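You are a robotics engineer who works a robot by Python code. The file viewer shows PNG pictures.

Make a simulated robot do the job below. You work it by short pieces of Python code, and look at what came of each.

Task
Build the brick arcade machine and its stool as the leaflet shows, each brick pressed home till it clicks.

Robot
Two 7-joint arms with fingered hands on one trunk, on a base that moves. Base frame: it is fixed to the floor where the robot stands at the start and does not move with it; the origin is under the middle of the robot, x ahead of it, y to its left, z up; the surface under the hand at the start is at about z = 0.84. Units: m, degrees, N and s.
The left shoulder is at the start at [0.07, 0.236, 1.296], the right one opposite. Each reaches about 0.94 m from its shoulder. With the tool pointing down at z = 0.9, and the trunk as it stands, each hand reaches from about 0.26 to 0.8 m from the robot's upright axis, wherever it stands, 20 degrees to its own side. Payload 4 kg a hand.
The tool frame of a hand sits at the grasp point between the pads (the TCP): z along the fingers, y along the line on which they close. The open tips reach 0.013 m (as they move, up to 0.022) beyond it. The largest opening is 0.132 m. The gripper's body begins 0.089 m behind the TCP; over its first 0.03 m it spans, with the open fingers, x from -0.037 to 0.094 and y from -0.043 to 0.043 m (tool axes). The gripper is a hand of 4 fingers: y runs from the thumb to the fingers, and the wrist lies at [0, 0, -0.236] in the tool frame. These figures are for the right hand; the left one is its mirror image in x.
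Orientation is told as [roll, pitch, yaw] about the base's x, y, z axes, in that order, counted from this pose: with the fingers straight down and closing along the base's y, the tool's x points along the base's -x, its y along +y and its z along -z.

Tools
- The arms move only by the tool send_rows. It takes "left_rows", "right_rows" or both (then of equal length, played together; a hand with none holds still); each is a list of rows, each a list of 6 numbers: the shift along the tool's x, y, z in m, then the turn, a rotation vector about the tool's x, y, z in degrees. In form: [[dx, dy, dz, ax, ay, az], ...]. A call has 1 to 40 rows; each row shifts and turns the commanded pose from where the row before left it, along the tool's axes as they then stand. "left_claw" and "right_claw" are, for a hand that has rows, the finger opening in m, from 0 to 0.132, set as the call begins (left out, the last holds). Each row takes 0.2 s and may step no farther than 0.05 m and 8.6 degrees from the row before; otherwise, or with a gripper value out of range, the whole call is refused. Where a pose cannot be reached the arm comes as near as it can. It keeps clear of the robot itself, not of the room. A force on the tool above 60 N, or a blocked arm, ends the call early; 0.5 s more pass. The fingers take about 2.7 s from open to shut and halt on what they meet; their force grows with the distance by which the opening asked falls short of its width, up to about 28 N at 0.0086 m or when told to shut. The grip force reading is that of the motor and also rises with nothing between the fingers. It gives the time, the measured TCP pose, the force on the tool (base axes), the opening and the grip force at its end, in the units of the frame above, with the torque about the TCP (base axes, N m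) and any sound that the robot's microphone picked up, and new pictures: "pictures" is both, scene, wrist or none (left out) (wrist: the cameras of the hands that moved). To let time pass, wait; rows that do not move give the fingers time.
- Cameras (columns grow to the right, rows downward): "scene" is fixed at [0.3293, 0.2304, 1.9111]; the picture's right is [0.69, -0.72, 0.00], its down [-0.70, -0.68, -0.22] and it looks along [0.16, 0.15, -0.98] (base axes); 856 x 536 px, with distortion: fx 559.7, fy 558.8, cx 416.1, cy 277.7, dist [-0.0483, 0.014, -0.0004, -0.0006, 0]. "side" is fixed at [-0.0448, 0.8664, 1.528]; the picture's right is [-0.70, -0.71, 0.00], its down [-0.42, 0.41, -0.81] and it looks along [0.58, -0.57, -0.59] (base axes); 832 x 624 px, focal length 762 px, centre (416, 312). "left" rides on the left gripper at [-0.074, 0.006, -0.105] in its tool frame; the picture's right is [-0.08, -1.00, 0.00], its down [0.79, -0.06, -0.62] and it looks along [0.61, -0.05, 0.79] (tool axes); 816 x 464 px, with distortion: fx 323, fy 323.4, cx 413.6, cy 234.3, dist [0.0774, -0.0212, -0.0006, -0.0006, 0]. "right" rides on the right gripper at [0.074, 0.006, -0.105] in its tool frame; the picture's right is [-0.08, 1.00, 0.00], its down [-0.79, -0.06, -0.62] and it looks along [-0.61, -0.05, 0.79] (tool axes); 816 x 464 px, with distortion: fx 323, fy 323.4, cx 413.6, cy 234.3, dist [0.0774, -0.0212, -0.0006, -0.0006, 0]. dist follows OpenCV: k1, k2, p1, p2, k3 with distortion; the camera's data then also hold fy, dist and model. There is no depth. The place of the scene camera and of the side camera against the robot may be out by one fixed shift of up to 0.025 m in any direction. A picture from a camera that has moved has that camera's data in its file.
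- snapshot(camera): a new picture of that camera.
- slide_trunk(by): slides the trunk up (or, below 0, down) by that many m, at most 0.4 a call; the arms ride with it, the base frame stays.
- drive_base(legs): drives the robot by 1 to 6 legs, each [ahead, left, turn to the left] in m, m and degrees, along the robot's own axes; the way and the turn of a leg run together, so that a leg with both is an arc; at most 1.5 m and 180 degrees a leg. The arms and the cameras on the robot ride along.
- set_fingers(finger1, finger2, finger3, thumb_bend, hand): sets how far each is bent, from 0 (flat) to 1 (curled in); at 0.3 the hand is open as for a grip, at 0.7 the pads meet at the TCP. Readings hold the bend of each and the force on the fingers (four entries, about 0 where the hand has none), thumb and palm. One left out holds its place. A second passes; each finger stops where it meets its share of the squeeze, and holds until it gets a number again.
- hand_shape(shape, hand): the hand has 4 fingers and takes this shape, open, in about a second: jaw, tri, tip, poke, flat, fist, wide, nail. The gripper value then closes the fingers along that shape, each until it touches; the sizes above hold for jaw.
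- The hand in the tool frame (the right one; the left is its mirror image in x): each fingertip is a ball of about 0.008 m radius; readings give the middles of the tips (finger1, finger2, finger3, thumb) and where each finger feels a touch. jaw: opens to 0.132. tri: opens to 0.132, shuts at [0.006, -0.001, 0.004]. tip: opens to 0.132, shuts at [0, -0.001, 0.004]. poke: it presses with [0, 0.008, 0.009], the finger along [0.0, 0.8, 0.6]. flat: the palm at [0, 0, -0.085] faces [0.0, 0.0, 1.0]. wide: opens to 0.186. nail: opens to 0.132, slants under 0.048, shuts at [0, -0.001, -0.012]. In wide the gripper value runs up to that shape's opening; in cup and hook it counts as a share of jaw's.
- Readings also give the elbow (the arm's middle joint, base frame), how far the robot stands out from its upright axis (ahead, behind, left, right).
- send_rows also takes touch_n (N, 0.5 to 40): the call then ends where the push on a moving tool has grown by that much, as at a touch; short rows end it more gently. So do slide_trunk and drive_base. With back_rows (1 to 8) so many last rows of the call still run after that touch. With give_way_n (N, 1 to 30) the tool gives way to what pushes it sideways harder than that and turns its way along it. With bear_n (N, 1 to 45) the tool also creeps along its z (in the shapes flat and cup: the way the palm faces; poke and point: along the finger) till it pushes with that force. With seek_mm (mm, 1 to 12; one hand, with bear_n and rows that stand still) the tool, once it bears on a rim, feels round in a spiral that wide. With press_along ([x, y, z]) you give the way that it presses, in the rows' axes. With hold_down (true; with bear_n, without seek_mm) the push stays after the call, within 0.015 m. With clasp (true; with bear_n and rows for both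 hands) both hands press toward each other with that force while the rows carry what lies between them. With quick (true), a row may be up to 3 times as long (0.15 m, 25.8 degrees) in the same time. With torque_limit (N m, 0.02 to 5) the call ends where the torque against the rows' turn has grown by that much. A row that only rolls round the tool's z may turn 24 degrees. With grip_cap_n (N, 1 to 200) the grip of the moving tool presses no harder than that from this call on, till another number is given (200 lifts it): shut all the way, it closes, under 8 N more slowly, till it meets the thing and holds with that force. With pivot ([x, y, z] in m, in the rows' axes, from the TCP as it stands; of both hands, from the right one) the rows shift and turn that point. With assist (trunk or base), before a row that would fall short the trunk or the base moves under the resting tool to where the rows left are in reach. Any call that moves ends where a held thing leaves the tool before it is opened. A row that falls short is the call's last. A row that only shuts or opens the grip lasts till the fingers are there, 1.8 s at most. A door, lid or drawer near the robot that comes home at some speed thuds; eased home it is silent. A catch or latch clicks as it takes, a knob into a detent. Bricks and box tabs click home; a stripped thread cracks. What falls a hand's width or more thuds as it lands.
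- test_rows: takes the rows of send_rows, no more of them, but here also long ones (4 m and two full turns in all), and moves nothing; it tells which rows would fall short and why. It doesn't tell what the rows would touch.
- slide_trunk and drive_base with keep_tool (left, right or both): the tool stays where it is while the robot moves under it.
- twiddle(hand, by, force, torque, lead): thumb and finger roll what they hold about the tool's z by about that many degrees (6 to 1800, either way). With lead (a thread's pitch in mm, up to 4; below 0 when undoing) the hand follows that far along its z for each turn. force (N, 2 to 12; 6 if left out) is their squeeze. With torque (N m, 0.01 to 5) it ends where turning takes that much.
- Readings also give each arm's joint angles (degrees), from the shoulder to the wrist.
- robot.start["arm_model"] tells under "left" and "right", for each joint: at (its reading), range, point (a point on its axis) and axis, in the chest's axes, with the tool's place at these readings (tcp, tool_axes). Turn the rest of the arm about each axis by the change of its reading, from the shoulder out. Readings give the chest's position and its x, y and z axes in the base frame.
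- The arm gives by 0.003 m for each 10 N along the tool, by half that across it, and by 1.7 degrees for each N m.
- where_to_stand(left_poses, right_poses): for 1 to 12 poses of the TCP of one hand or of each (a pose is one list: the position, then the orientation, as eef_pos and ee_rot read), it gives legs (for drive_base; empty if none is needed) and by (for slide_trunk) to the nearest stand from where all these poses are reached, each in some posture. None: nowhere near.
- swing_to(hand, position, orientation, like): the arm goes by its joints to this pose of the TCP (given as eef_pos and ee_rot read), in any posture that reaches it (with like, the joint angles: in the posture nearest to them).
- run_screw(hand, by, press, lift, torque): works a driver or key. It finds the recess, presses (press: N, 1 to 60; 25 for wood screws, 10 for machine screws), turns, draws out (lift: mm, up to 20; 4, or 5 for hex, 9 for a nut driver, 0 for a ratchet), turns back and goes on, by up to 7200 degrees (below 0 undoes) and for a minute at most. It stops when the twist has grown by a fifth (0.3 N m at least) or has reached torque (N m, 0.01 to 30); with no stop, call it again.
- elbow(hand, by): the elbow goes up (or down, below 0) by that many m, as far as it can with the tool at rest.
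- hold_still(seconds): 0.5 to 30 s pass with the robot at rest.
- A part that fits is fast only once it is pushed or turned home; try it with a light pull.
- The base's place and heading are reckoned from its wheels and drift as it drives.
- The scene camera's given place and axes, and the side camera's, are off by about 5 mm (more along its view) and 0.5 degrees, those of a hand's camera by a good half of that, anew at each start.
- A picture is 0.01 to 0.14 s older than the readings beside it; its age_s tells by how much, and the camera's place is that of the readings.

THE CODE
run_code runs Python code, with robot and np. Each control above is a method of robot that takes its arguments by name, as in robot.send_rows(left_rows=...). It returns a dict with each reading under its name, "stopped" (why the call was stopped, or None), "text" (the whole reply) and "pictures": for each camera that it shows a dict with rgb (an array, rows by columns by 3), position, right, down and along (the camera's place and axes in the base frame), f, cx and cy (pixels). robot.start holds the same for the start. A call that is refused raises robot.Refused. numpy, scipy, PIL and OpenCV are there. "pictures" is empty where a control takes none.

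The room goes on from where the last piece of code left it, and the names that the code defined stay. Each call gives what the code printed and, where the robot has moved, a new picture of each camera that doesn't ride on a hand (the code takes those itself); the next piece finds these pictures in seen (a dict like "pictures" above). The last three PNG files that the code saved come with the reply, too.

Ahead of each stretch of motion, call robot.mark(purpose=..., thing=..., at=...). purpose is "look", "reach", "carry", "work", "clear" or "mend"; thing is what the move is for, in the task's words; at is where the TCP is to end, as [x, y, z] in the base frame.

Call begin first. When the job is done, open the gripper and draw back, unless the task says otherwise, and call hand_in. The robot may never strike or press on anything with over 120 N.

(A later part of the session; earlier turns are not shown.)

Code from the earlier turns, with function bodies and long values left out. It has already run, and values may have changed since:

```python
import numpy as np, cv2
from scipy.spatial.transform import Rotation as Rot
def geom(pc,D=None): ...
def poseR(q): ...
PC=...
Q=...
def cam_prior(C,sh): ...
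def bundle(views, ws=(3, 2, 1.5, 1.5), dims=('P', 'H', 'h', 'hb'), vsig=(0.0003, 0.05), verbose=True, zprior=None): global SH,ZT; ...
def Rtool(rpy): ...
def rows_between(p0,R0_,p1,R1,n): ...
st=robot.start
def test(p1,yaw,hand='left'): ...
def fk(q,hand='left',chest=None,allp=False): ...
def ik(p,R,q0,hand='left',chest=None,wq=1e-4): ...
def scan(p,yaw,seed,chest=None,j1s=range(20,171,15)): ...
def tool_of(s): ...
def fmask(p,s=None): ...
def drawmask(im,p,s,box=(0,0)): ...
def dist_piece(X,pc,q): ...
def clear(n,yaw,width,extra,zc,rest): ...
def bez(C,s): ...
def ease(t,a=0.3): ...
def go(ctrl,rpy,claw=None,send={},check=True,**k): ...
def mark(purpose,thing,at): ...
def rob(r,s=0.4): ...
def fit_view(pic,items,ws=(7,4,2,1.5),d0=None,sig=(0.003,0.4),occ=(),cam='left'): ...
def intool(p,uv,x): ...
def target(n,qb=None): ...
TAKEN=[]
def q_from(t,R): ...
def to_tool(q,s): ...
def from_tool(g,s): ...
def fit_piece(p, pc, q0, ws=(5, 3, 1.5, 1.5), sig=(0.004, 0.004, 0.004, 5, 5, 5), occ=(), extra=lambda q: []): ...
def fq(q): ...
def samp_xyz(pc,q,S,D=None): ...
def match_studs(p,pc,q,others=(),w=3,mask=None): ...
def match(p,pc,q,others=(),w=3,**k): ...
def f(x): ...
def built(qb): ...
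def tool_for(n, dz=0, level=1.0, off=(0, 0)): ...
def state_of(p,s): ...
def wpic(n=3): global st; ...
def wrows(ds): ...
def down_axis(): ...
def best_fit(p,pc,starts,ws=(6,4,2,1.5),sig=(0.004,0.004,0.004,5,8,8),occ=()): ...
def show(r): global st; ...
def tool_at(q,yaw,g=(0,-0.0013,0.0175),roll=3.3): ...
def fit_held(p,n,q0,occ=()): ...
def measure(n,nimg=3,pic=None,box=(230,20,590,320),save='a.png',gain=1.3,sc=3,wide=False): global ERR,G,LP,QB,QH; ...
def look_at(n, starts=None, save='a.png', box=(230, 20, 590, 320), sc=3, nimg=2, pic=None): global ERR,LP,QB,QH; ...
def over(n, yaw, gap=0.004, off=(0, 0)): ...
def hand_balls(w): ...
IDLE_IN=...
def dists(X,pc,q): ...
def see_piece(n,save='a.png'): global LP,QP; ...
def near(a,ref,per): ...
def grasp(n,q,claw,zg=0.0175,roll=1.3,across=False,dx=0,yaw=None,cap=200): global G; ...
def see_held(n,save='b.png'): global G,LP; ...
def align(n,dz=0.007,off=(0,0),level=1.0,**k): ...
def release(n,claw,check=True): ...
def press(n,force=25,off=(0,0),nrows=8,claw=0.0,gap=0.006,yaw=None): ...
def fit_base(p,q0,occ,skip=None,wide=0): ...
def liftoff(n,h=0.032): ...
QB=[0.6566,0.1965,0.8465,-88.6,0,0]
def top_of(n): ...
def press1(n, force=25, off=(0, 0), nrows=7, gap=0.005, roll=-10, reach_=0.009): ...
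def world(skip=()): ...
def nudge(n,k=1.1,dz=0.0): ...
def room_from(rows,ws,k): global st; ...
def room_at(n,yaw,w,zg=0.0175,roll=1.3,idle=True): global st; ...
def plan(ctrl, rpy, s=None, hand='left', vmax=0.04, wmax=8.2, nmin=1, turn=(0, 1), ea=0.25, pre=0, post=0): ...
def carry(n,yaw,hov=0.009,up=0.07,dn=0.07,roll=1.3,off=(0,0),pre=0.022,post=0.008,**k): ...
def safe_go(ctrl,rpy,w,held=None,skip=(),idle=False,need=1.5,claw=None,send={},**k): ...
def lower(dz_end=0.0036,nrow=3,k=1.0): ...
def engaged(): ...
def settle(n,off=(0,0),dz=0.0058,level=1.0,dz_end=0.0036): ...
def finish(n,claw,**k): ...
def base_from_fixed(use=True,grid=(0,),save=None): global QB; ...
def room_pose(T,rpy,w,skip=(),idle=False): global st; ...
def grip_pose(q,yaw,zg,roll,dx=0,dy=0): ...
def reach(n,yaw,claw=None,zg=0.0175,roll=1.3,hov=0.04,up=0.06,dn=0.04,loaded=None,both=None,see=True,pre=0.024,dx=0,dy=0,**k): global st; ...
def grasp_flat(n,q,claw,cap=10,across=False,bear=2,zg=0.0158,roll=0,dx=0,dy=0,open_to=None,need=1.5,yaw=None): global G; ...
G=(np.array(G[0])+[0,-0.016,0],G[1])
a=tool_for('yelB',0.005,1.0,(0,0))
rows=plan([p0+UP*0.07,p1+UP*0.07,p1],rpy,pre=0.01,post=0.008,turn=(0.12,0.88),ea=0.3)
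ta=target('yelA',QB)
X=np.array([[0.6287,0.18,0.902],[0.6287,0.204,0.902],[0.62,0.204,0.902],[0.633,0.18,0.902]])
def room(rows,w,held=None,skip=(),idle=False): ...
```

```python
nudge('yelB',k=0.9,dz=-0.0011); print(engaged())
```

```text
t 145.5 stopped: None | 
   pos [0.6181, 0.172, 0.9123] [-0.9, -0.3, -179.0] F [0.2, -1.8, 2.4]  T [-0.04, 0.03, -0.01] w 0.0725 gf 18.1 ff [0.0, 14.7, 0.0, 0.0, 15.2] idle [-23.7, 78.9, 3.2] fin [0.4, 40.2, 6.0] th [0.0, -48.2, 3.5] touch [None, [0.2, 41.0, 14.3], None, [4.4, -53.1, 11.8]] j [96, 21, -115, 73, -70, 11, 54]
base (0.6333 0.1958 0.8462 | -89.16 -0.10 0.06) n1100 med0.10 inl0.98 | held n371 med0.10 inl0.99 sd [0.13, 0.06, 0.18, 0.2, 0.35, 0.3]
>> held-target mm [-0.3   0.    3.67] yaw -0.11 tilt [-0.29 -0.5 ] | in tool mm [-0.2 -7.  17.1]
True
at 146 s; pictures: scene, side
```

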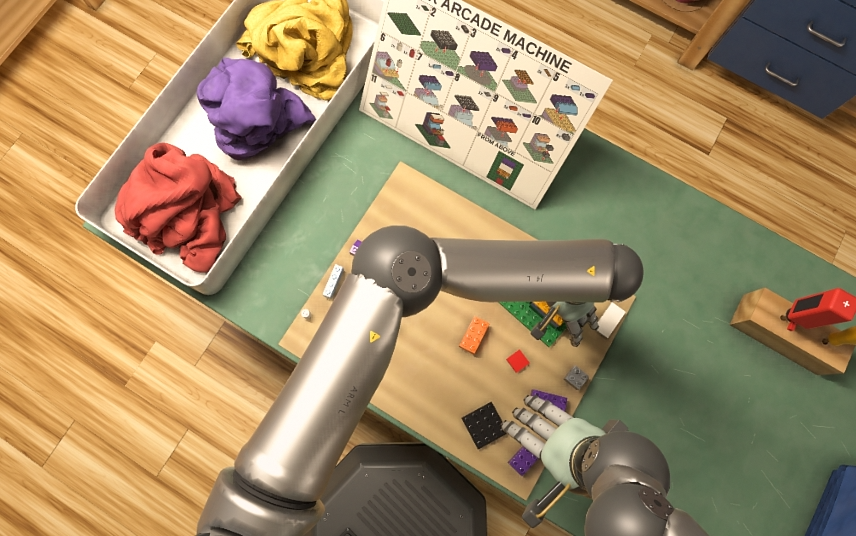

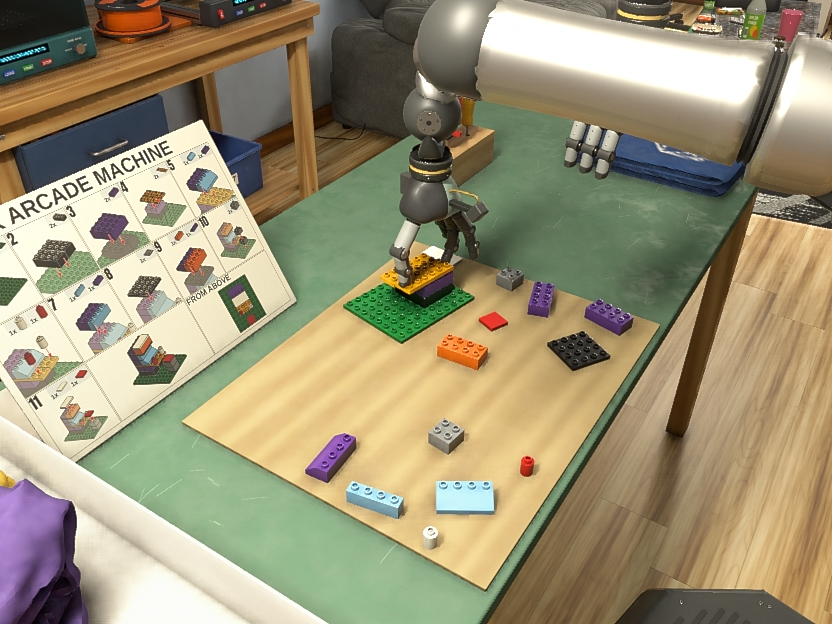

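```python
finish('yelB',0.114,off=(0.016,0),roll=-6)
```

```text
t 146.9 stopped: None | 
   pos [0.6173, 0.1735, 0.9115] [-1.0, -0.3, -178.9] F [0.9, 0.1, -1.0] [0.1, -0.35, 1.46] T [0.02, 0.0, -0.02] w 0.1155 gf 0.1 ff [0.0, 0.1, 0.1, 0.0, 0.1] idle [-23.1, 101.1, -9.9] fin [-0.5, 65.2, 5.3] th [-0.1, -66.8, 4.3] touch  j [95, 21, -115, 73, -70, 11, 54]
base (0.6330 0.1972 0.8469 | -89.23 0.00 -0.01) n1225 med0.10 inl0.98 | piece n449 med0.11 inl0.99 sd [0.1, 0.04, 0.13, 0.14, 0.22, 0.27]
>> piece-target mm [-0.16 -0.02  3.27] ang [-0.09 -0.37 -0.21] in tool [ 0.  -6.3 16.5]
room [(4.2, 'yelB', 'row0.2', 'ball3'), (13.0, 'yelA', 'row0.2', 'ball3')]
t 148.7 stopped: None | 
   pos [0.6162, 0.2275, 0.93] [-5.9, 0.1, -179.0] F [0.5, -0.2, 1.1]  T [0.02, 0.01, 0.04] w 0.1149 gf 0.1 ff [0.1, 0.0, 0.0, 0.1, 0.0] idle [-23.1, 101.1, -9.9] fin [-0.5, 65.2, 5.3] th [-0.1, -66.8, 4.3] touch  j [98, 25, -117, 75, -74, 9, 51]
   rows 6 err mm [-0.1 -1.7 -1.7]
t 150.5 stopped: None | heard: click
   pos [0.6174, 0.2287, 0.9133] [-3.4, 0.3, -179.3] F [-4.1, 4.7, 22.4] [-2.13, 2.45, 12.71] T [-1.42, 0.04, -0.28] w 0.1136 gf 0.1 ff [0.0, 26.3, 0.0, 0.1, 0.0] idle [-23.1, 101.1, -9.9] fin [0.3, 63.8, 5.5] th [-0.1, -66.8, 4.3] touch [None, [0.3, 69.2, 12.0], None, None] j [96, 26, -116, 74, -71, 9, 49]
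base (0.6329 0.1970 0.8481 | -89.23 0.04 -0.02) n1276 med0.11 inl0.97 | piece n370 med0.13 inl0.99 sd [0.14, 0.07, 0.2, 0.16, 0.27, 0.33]
>> piece-target mm [-0.35  0.11  0.3 ] ang [0.17 0.36 0.2 ] in tool [-0.6 50.1 19.6]
click True
['blackB', 'blackA', 'purB', 'purA', 'yelA', 'yelB']
at 151 s; pictures: scene, side, b.png, a.png
```

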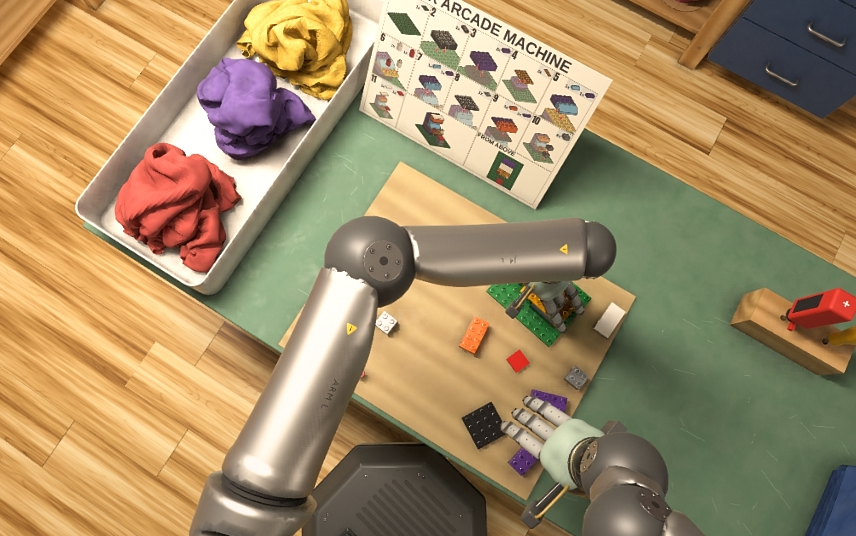

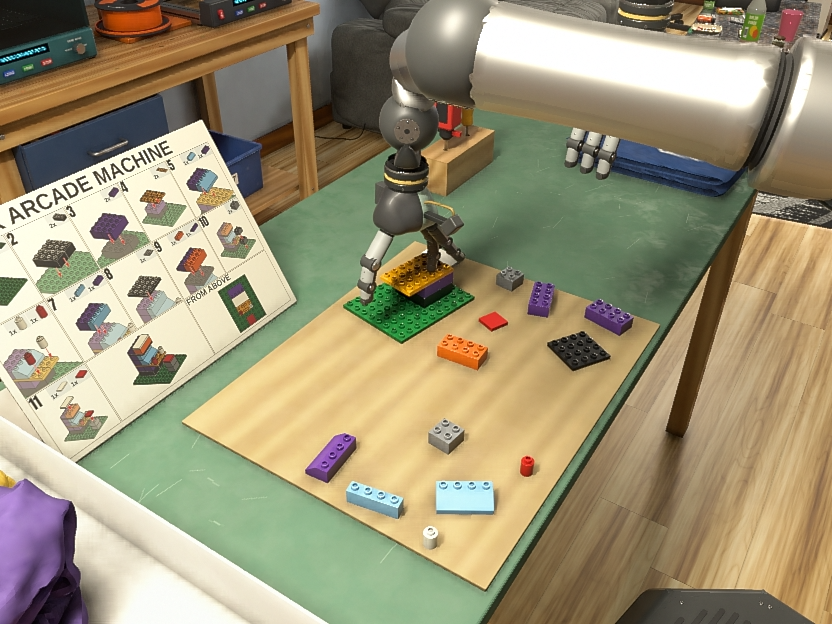

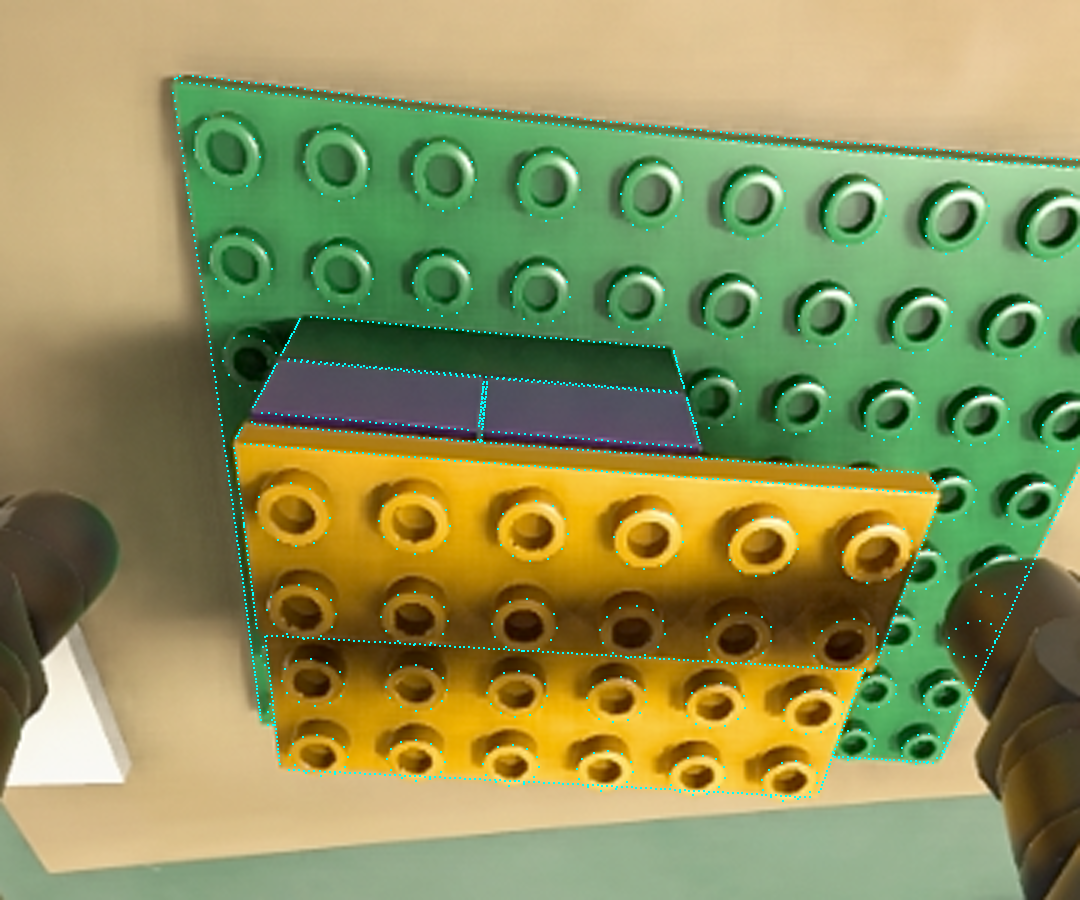

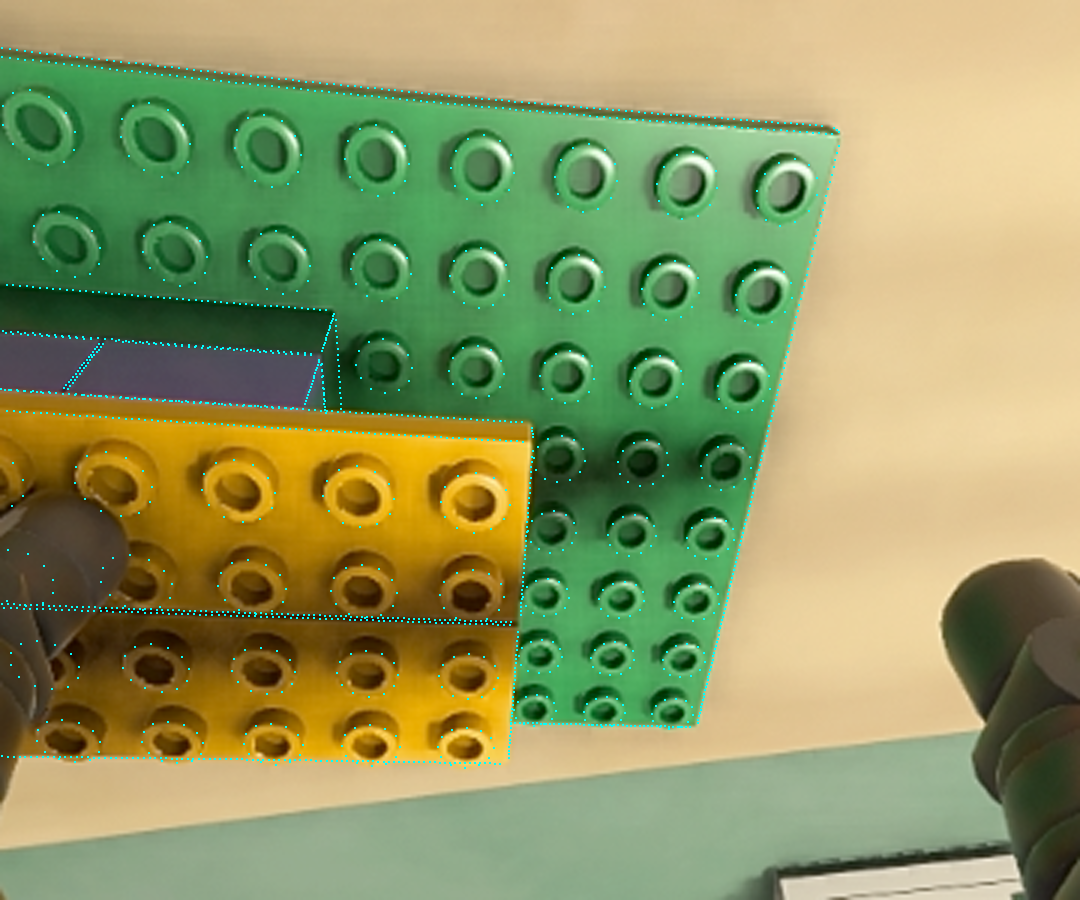

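```python
def grasp(n,q,claw,zg=0.0175,roll=1.3,across=False,dx=0,yaw=None,cap=200,open_to=None,dy=0,need=1.5,nmin=4):
    global G
    y0=st['left_ee_rot'][2]; y0+=360*(y0<-60)
    if yaw is None: yaw=near(q[3]+(0 if across else 90),y0,90 if PC[n]['nx']==PC[n]['ny'] else 180)
    T,rpy=grip_pose(q,yaw,zg,roll,dx,dy); p0=np.array(st['left_eef_pos'])
    safe_go([[T[0],T[1],(p0[2]+T[2])/2],T],rpy,open_to or st['left_gripper_width'],skip=(n,),vmax=0.014,nmin=nmin,claw=open_to,need=need)
    R=Rtool(rpy); G=(R.T@(np.array(q[:3])-T),R.T@poseR(q))
    show(robot.send_rows(left_rows=[[0]*6],left_claw=float(claw),grip_cap_n=cap)); TAKEN.append(n)
    see_held(n)
print(room_at('purC',209.6,0.114),room_at('purC',209.6,0.078))
q=reach('purC',209.6,loaded=(0.011,-6),up=0.07,dn=0.06,both=([[0.35,-0.30,1.13]],[0,0,0]),nmin=14)
base_from_fixed()
```

```text
[(np.float64(18.5), 'greyB', 'row0.2', 'ball19'), (np.float64(29.9), 'rtile', 'row0.2', 'ball3'), (np.float64(31.9), 'bplate', 'row0.2', 'ball3')] [(np.float64(18.5), 'greyB', 'row0.2', 'ball19'), (np.float64(34.2), 'rtile', 'row0.2', 'ball3'), (np.float64(45.3), 'bplate', 'row0.2', 'ball3')]
room after row 3 [(28.2, 'yelB', 'row0.2', 'ball0'), (32.6, 'yelA', 'row0.2', 'ball0')]
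t 154.4 stopped: None | right joints allow a turn about the tool's z of: [100.0, -240.0]
   pos [0.4935, 0.0489, 0.9039] [1.2, 0.3, -150.2] F [-0.3, 0.0, 0.1]  T [0.01, 0.02, -0.03] w 0.1141 gf 0.1 ff [0.1, 0.1, 0.0, 0.1, 0.0] idle [-23.1, 101.1, -9.9] fin [-0.3, 64.8, 5.2] th [0.3, -67.3, 2.9] touch  j [96, 16, -113, 99, -67, 2, 112]
   rows 14 err mm [ 2.7 -1.6  0.1]
piece purC (0.4909 0.0526 0.8468 | -60.43 -0.04 0.04) moved mm [0.1 2.1 0.5] yaw -0.02 {'n': 290, 'med': 0.08, 'inl': 1.0, 'sd': array([0.12, 0.1 , 0.24, 0.17, 0.14, 0.14])}
   scene (0.6337 0.1956 0.8468 | -89.01) 160 0.97 0.15
   side (0.6331 0.1961 0.8468 | -88.97) 176 0.97 0.12
   work moved mm [ 0.2 -0.8] deg 0.3
at 154 s; pictures: scene, side, a.png
```

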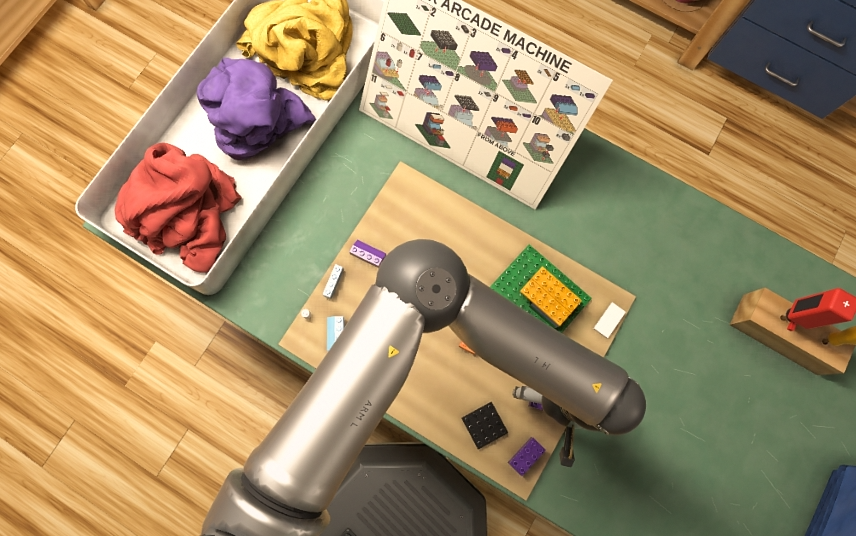

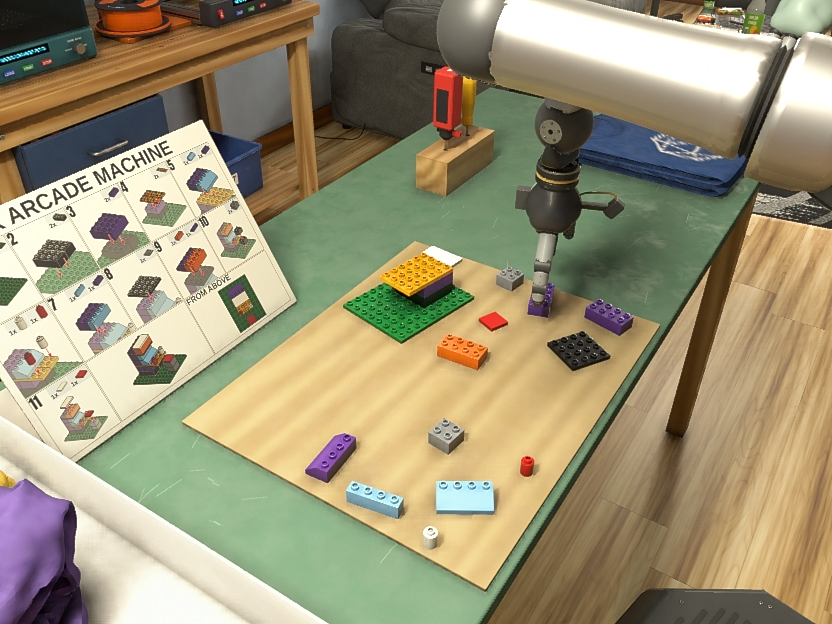

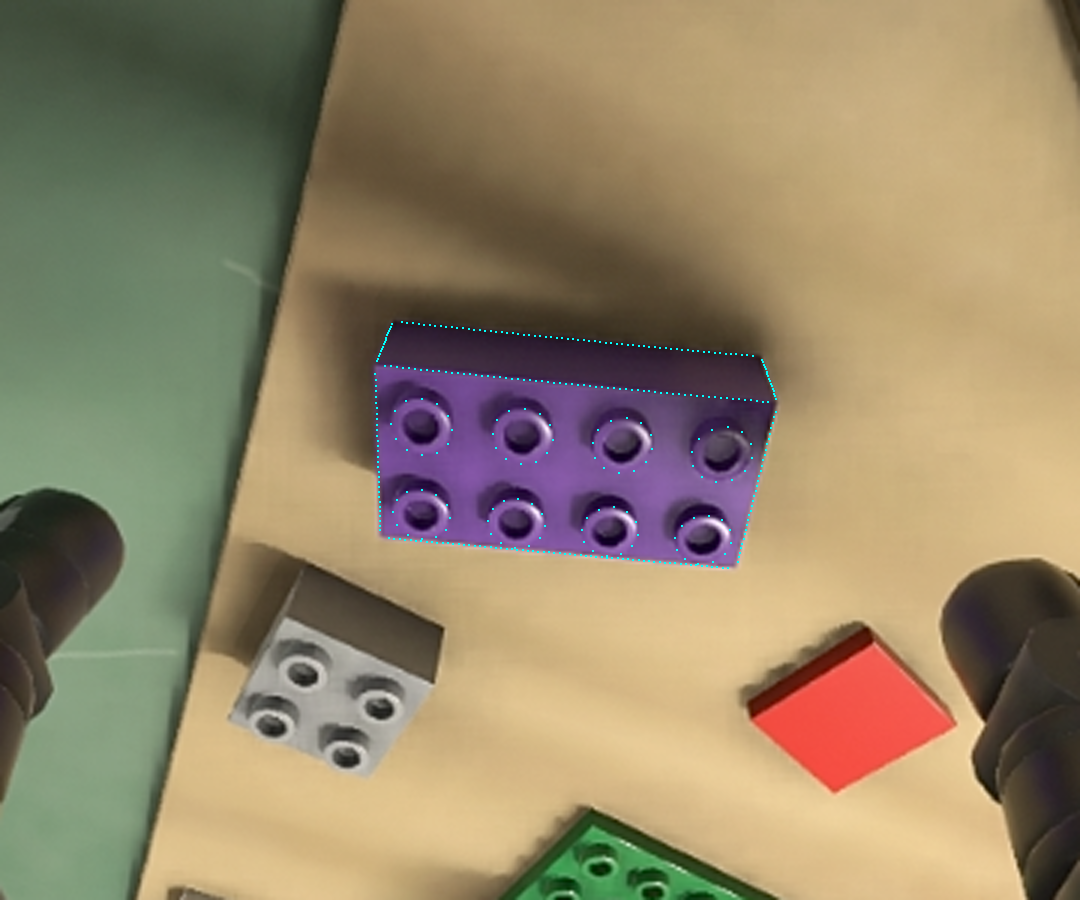

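```python
grasp('purC',q,0.042,open_to=0.078,nmin=5)
```

```text
room [(25.0, 'greyB', 'row5.0', 'ball1'), (32.5, 'rtile', 'row5.0', 'ball3')]
t 155.9 stopped: None | 
   pos [0.4911, 0.0504, 0.864] [1.3, -0.4, -150.1] F [-0.3, 0.3, 0.1]  T [0.04, -0.01, -0.01] w 0.0784 gf 0.2 ff [0.0, 0.1, 0.1, 0.0, 0.1] idle [-22.6, 102.1, -11.8] fin [-0.2, 45.2, 5.1] th [-1.1, -51.4, 4.0] touch  j [92, 16, -115, 96, -64, -1, 109]
   rows 5 err mm [ 0.1 -2.1 -0.3]
t 157.4 stopped: None | 
   pos [0.4911, 0.0504, 0.864] [1.2, -0.3, -150.2] F [-0.7, -0.6, 0.0] [-0.09, -0.18, 0.15] T [0.02, 0.0, -0.04] w 0.0563 gf 28.0 ff [0.0, 27.5, 0.0, 0.0, 27.5] idle [-23.4, 90.3, -3.0] fin [-0.3, 35.2, 5.3] th [-0.7, -39.9, 2.9] touch [None, [0.3, 29.9, 5.3], None, [-0.8, -34.4, 2.8]] j [92, 16, -115, 96, -64, -1, 109]
held (0.4904 0.0546 0.8489 | -60.42 -0.15 0.12) {'n': 263, 'med': 0.1, 'inl': 1.0, 'sd': array([0.16, 0.14, 0.19, 0.25, 0.34, 0.3 ])} in tool [ 0.5 -2.5 16.4]
at 157 s; pictures: scene, side, b.png
```

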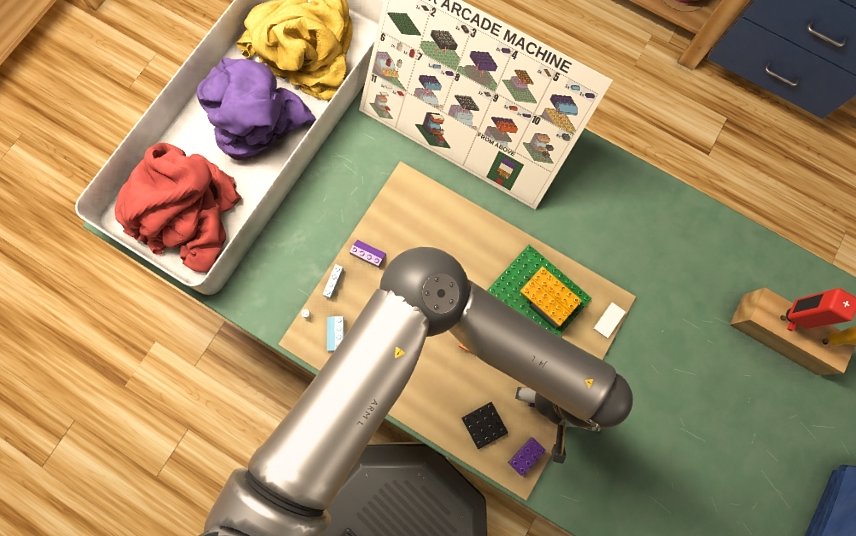

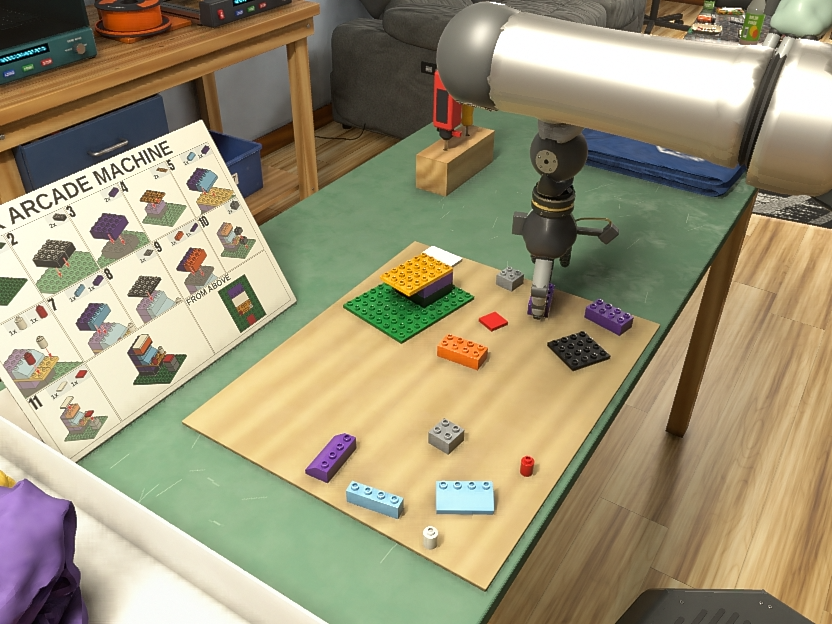

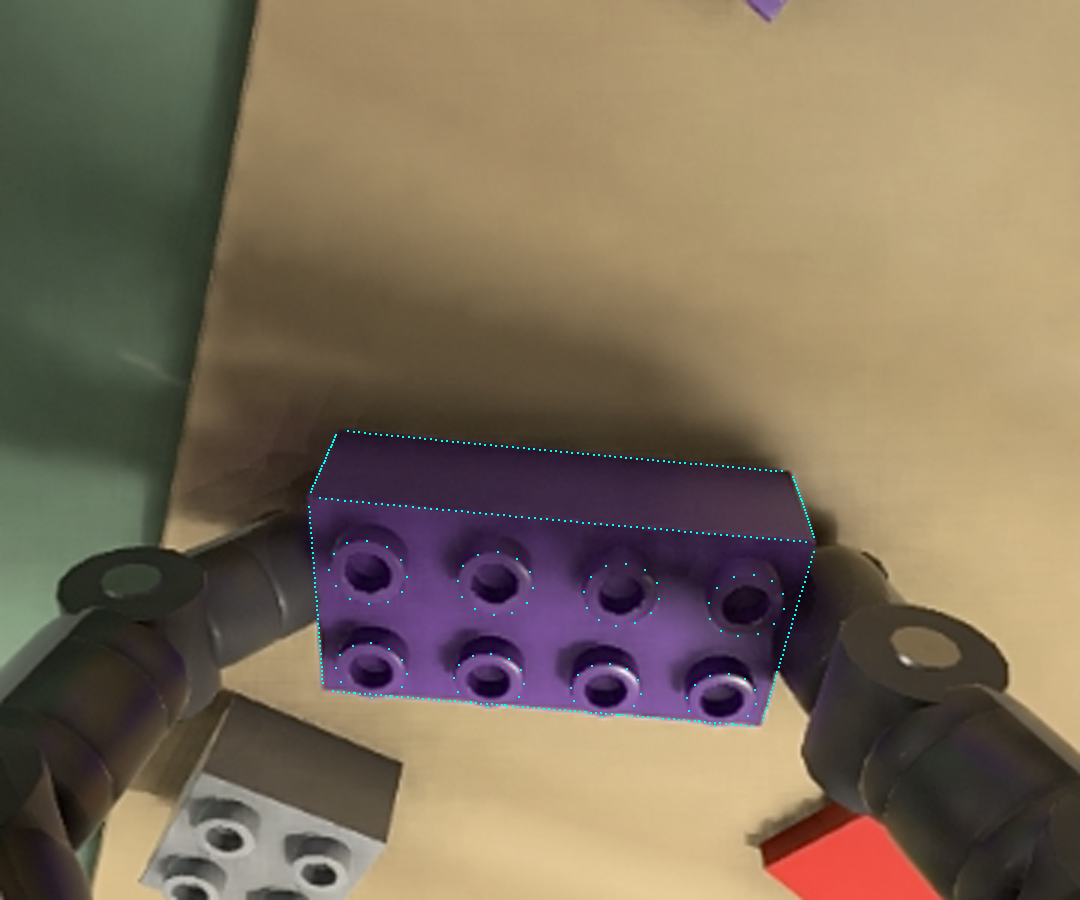

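```python
carry('purC',91,up=0.085,dn=0.06)
```

```text
room [(4.6, 'yelA', 'row28.0', 'ball20'), (4.7, 'yelB', 'row28.0', 'ball26')]
t 163.1 stopped: None | 
   pos [0.6332, 0.1488, 0.9223] [1.1, 0.3, 91.3] F [0.2, 0.5, -0.9]  T [-0.01, 0.01, -0.02] w 0.0563 gf 28.1 ff [0.1, 27.7, 0.1, 0.0, 27.6] idle [-22.6, 80.9, 3.3] fin [-0.3, 35.2, 5.3] th [-0.7, -39.9, 2.9] touch [None, [-0.2, 30.3, 5.2], None, [0.2, -34.7, 3.3]] j [102, 15, -127, 70, -61, 23, -32]
   rows 28 err mm [ 0.4  0.2 -1.5]
base (0.6338 0.1959 0.8471 | -89.10 -0.12 0.01) n759 med0.11 inl1.00 | held n293 med0.15 inl0.99 sd [0.08, 0.13, 0.16, 0.22, 0.23, 0.32]
>> held-target mm [-0.34  0.76  9.15] yaw 0.25 tilt [-0.86 -0.06] | in tool mm [ 0.5 -2.5 16.3]
at 163 s; pictures: scene, side, a.png
```

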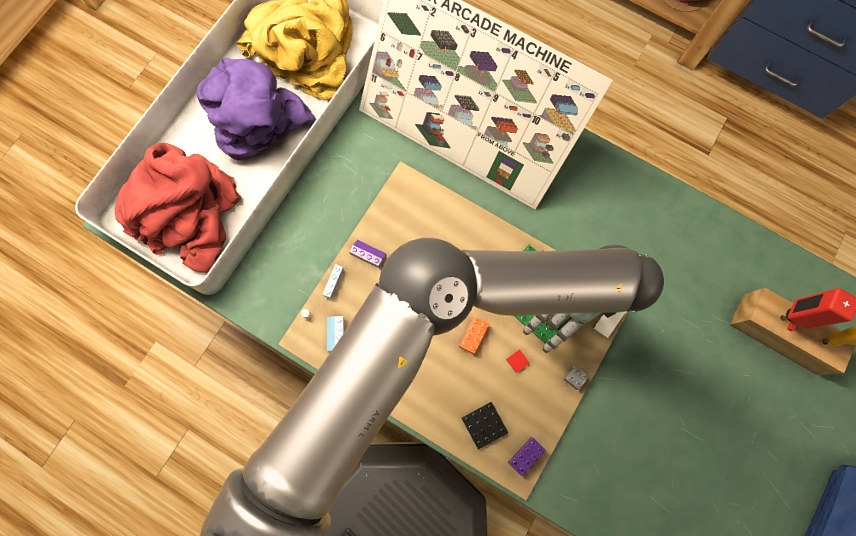

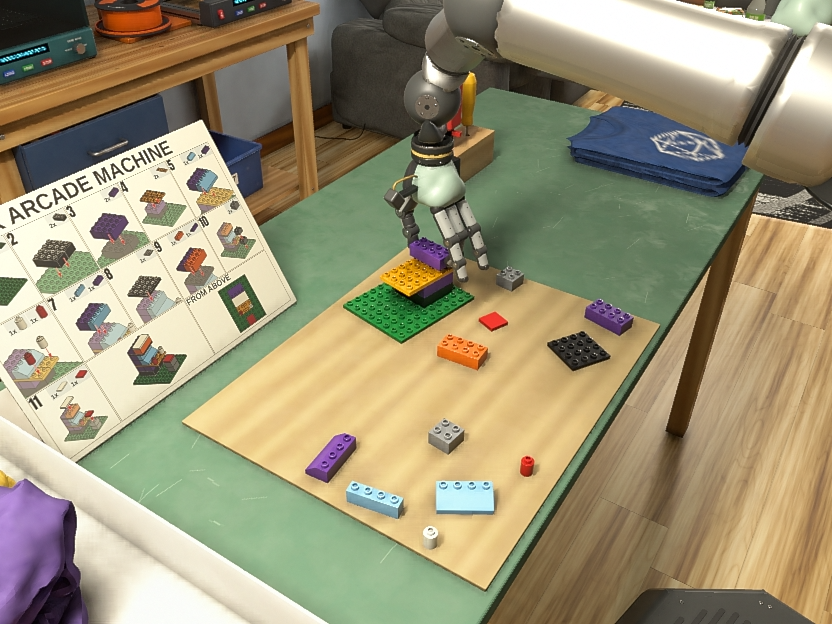

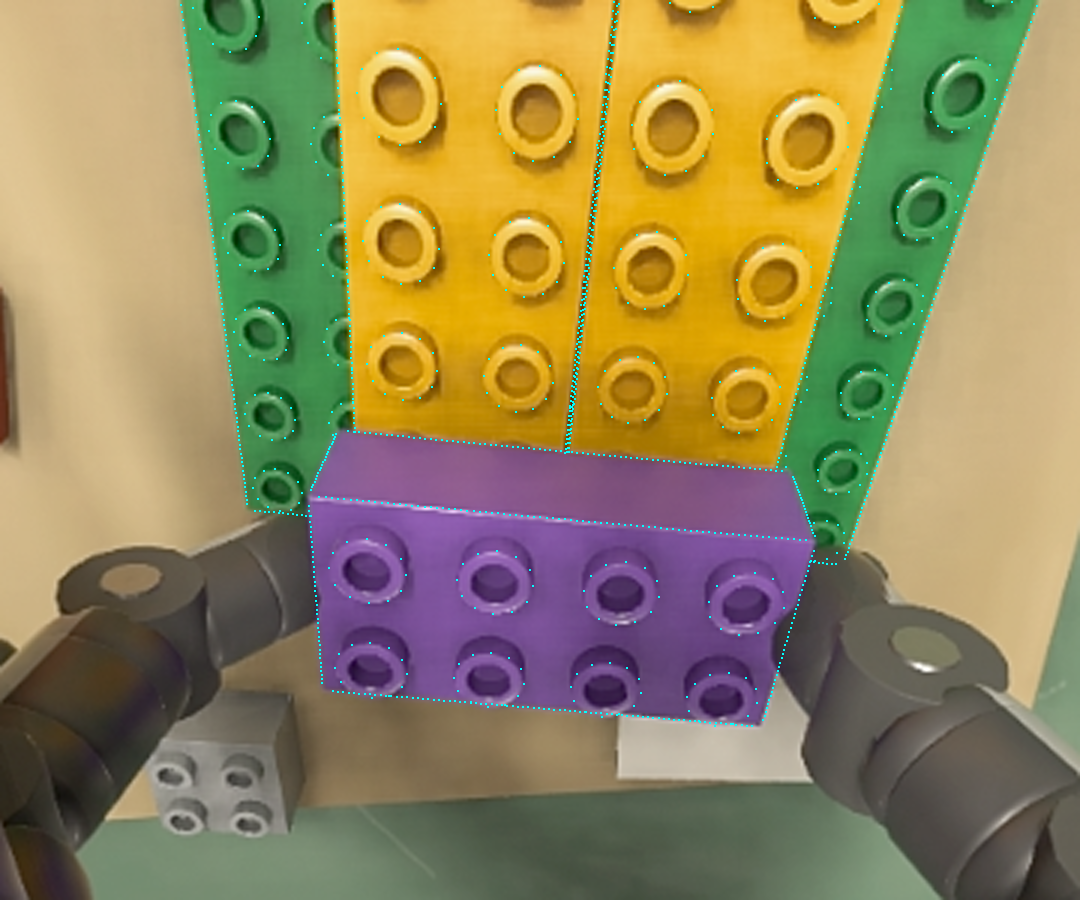

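```python
lower(0.0034,nrow=3); measure('purC',save=None)
if not engaged() and ERR[2]<0.0052 and st['left_ft_force'][2]<3: nudge('purC',k=0.9,dz=min(0,0.0033-ERR[2]))
print(engaged())
if engaged(): finish('purC',0.078)
```

```text
t 164.1 stopped: None | 
   pos [0.6326, 0.1474, 0.9183] [1.0, 0.3, 91.4] F [0.2, -0.4, 2.5]  T [0.03, -0.06, 0.02] w 0.0564 gf 27.9 ff [0.1, 28.1, 0.0, 0.0, 28.5] idle [-22.6, 80.9, 3.3] fin [-0.3, 35.2, 5.3] th [-0.7, -39.9, 2.9] touch [None, [0.0, 29.6, 5.1], None, [-0.2, -34.1, 1.8]] j [101, 14, -127, 69, -61, 22, -32]
base (0.6343 0.1969 0.8468 | -89.08 -0.02 -0.06) n734 med0.10 inl1.00 | held n292 med0.16 inl0.99 sd [0.08, 0.13, 0.16, 0.23, 0.22, 0.32]
>> held-target mm [-0.34 -1.26  4.49] yaw 0.20 tilt [ 0.34 -0.17] | in tool mm [ 0.2 -2.4 16.1]
t 164.8 stopped: None | 
   pos [0.6337, 0.1471, 0.9177] [1.0, 0.4, 91.3] F [-1.1, -0.7, 4.3]  T [-0.01, 0.01, -0.04] w 0.0564 gf 28.5 ff [0.0, 28.7, 0.1, 0.0, 28.4] idle [-22.6, 80.9, 3.3] fin [-0.4, 35.1, 4.8] th [-0.7, -39.9, 2.9] touch [None, [0.1, 30.2, 4.4], None, [-0.1, -34.4, 2.3]] j [101, 14, -127, 69, -61, 22, -32]
base (0.6350 0.1959 0.8474 | -89.05 -0.06 -0.07) n737 med0.10 inl1.00 | held n293 med0.13 inl0.99 sd [0.08, 0.13, 0.15, 0.22, 0.22, 0.32]
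>> held-target mm [0.  0.1 3.8] yaw 0.02 tilt [-1.02 -0.12] | in tool mm [ 0.6 -2.3 16. ]
True
t 166.9 stopped: None | 
   pos [0.634, 0.1475, 0.9174] [1.1, 0.4, 91.4] F [0.2, 0.0, -0.3] [-0.15, -0.06, 0.25] T [0.0, -0.01, 0.01] w 0.079 gf 0.1 ff [0.0, 0.1, 0.1, 0.0, 0.1] idle [-23.3, 101.5, -12.1] fin [-0.2, 46.3, 5.4] th [-0.3, -48.7, 3.6] touch  j [101, 14, -127, 69, -61, 22, -32]
base (0.6353 0.1958 0.8474 | -88.92 -0.07 -0.06) n810 med0.11 inl0.98 | piece n334 med0.12 inl0.99 sd [0.07, 0.11, 0.12, 0.2, 0.22, 0.29]
>> piece-target mm [-0.02  0.11  3.75] ang [-0.01 -0.9  -0.23] in tool [ 1.1 -2.3 15.7]
room [(5.6, 'purC', 'row0.2', 'ball3'), (9.7, 'yelA', 'row0.2', 'ball3')]
t 168.6 stopped: None | 
   pos [0.6787, 0.1475, 0.9518] [-10.0, -0.2, 91.3] F [0.5, 0.6, -0.4]  T [0.02, 0.0, -0.02] w 0.079 gf 0.0 ff [0.0, 0.0, 0.0, 0.0, 0.0] idle [-22.1, 102.9, -11.6] fin [-0.2, 46.3, 5.4] th [-0.3, -48.7, 3.6] touch  j [104, 16, -126, 72, -58, 13, -30]
   rows 6 err mm [-2.  -1.5 -1.3]
t 170.5 stopped: None | heard: click
   pos [0.6789, 0.1477, 0.937] [-8.8, 0.0, 91.3] F [-0.8, 1.9, 24.1] [-0.37, 1.07, 13.84] T [-0.01, 1.1, -0.06] w 0.0756 gf 0.0 ff [0.1, 24.5, 0.0, 0.0, 0.1] idle [-22.1, 102.9, -11.6] fin [0.1, 44.4, 4.2] th [-0.3, -48.7, 3.6] touch [None, [0.7, 47.6, 12.0], None, None] j [102, 15, -126, 68, -58, 15, -32]
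base (0.6344 0.1944 0.8458 | -88.80 0.02 -0.04) n740 med0.11 inl1.00 | piece n241 med0.11 inl0.99 sd [0.12, 0.14, 0.21, 0.22, 0.29, 0.37]
>> piece-target mm [0.1  0.15 0.43] ang [ 0.08 -0.22 -0.32] in tool [-0.4 49.2 31.4]
click True
['blackB', 'blackA', 'purB', 'purA', 'yelA', 'yelB', 'purC']
at 170 s; pictures: scene, side, b.png, a.png
```

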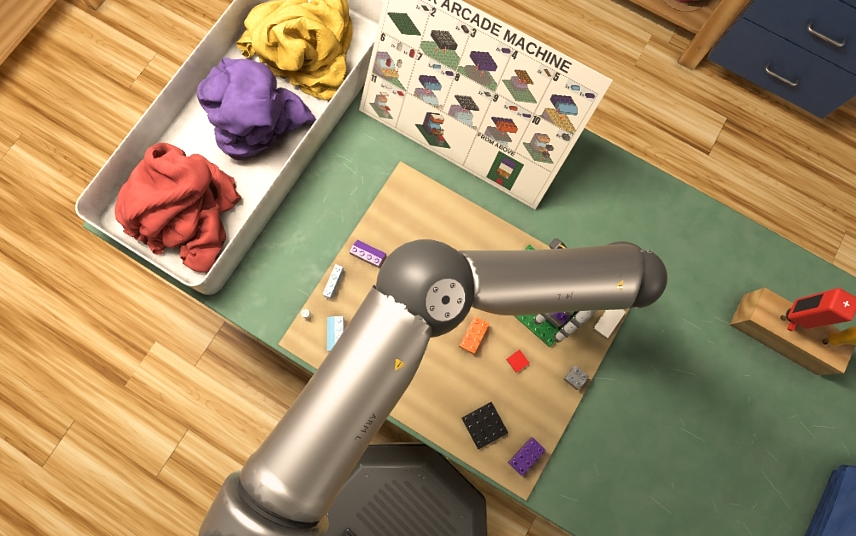

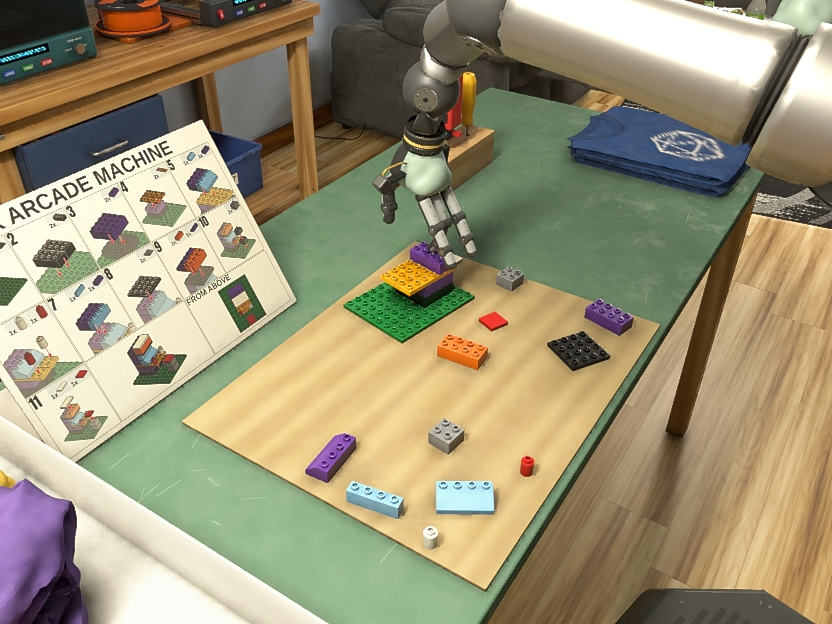

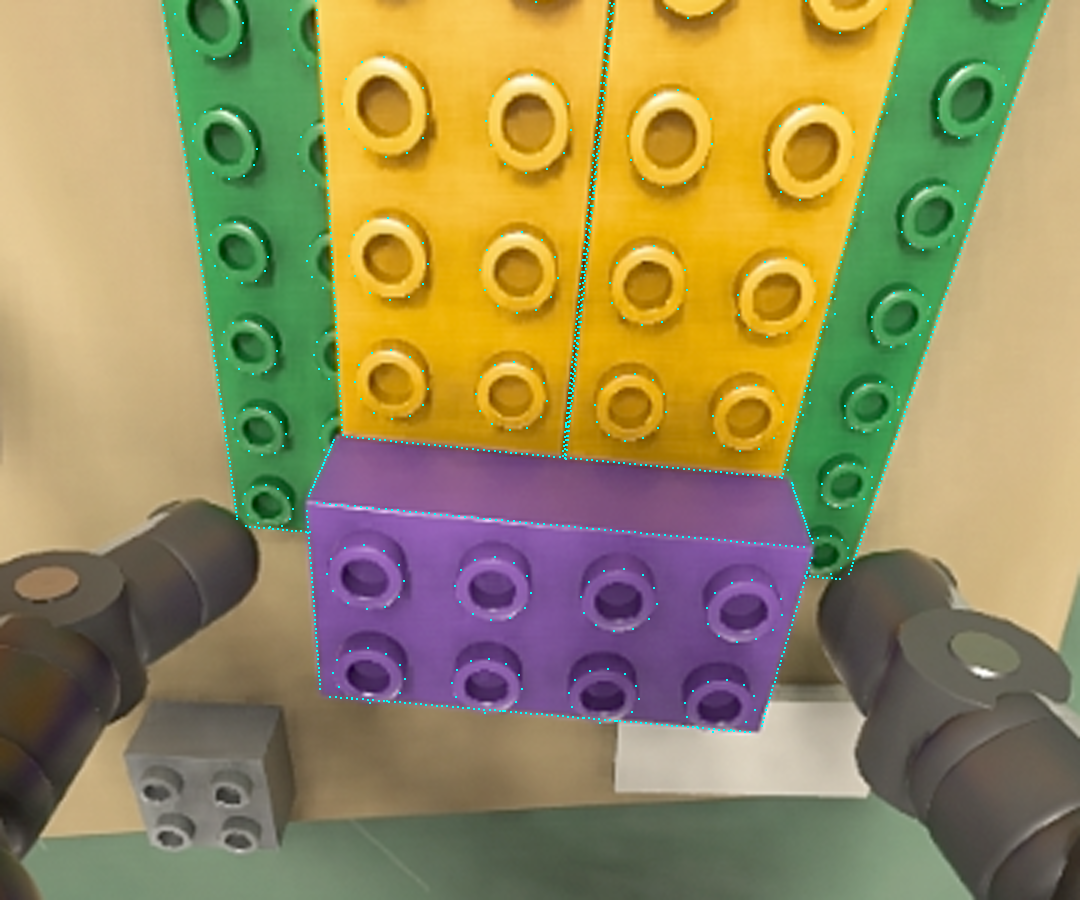

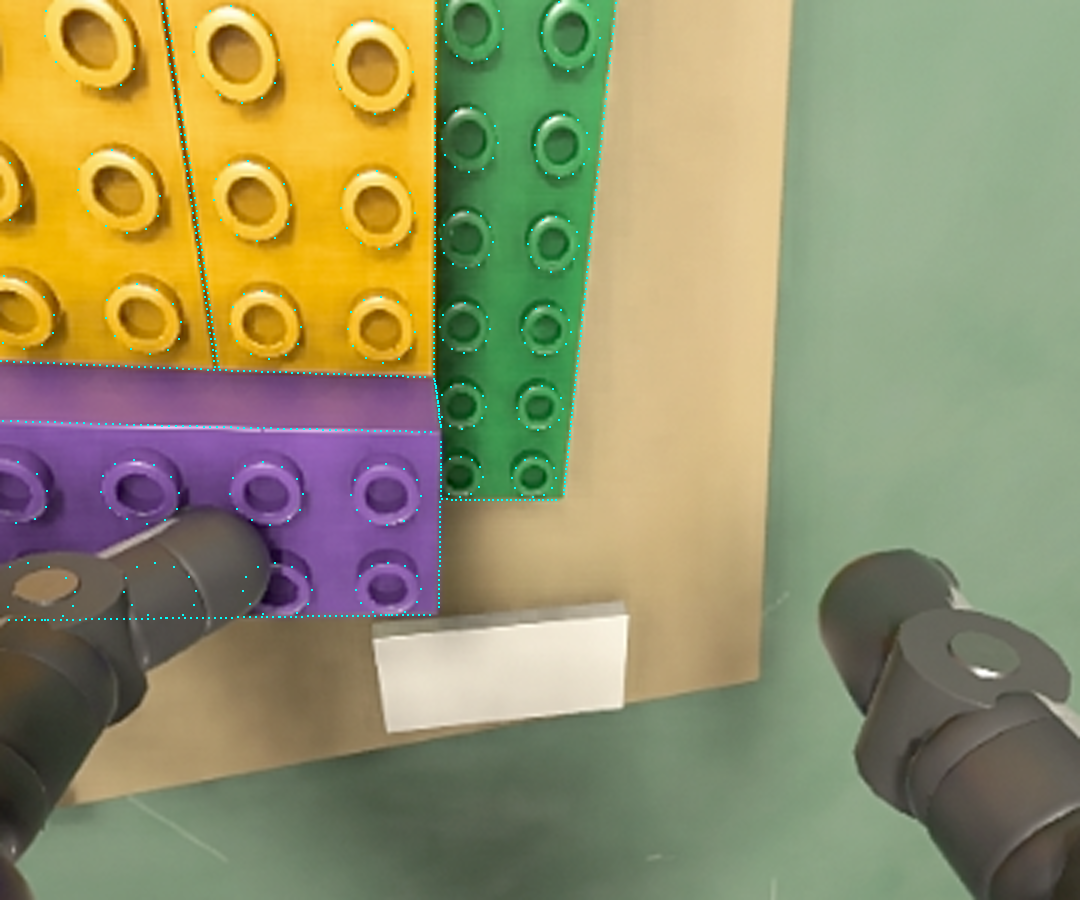

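```python
print(np.round(geom(PC['bslope'])[0]*1e3,1),geom(PC['bslope'])[2], target('bslope',QB), Q['bslope'])
R=Rtool([0,0,135.1]); print('piece y axis in tool',R.T@poseR(Q['bslope'])[:,1])
T,rpy=grip_pose(Q['bslope'],135.1,0.0175,1.3,0.005); print(room_pose(T,rpy,0.078,skip=('bslope',)),room_pose(T,rpy,0.056,skip=('bslope',),idle=True))
q=reach('bslope',135.1,loaded=(0.011,-10),up=0.06,dn=0.06,dx=0.005)
base_from_fixed()
```

```text
[[-31.7 -15.7   0. ]
 [-31.7  15.7   0. ]
 [-31.7  15.7  18.6]
 [-31.7   0.   18.6]
 [-31.7 -15.7   3.4]
 [ 31.7 -15.7   0. ]
 [ 31.7  15.7   0. ]
 [ 31.7  15.7  18.6]
 [ 31.7   0.   18.6]
 [ 31.7 -15.7   3.4]] [[-0.024  0.008]
 [-0.008  0.008]
 [ 0.008  0.008]
 [ 0.024  0.008]] [np.float64(0.6346993895780365), np.float64(0.17837138401081867), np.float64(0.8970301311553818), np.float64(-178.79952630709522), np.float64(0.018095576357667485), np.float64(-0.037410228767893745)] [np.float64(0.30917893955210224), np.float64(0.4241770061710606), np.float64(0.84631474242097), np.float64(-134.89571907260722)]
piece y axis in tool [ 1.     -0.0001  0.    ]
[(12.7, 'blue', 'ball4'), (17.5, 'red', 'ball10')] [(3.4, 'red', 'ball17'), (18.4, 'blue', 'ball4')]
room after row 3 [(23.4, 'bslope', 'row15.0', 'ball3'), (27.0, 'purC', 'row0.2', 'ball0')]
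t 175.2 stopped: None | 
   pos [0.3141, 0.4227, 0.9058] [1.1, -0.3, 134.9] F [0.1, 0.2, 0.1]  T [-0.02, 0.0, 0.03] w 0.0803 gf 0.0 ff [0.0, 0.0, 0.0, 0.0, 0.0] idle [-22.1, 102.9, -11.6] fin [0.0, 47.3, 5.0] th [-0.3, -48.7, 3.6] touch  j [115, 91, -132, 128, -77, -10, -9]
   rows 19 err mm [1.5 2.1 2. ]
piece bslope (0.3102 0.4242 0.8475 | -134.76 0.04 0.05) moved mm [ 1.  -0.   1.2] yaw 0.14 {'n': 216, 'med': 0.09, 'inl': 0.88, 'sd': array([0.12, 0.12, 0.28, 0.21, 0.15, 0.15])}
   scene (0.6307 0.1935 0.8468 | -89.68) 208 0.98 0.14
   side (0.6301 0.1939 0.8468 | -89.75) 157 0.93 0.13
   work moved mm [-3.7 -0.8] deg -0.9
at 175 s; pictures: scene, side, a.png
```

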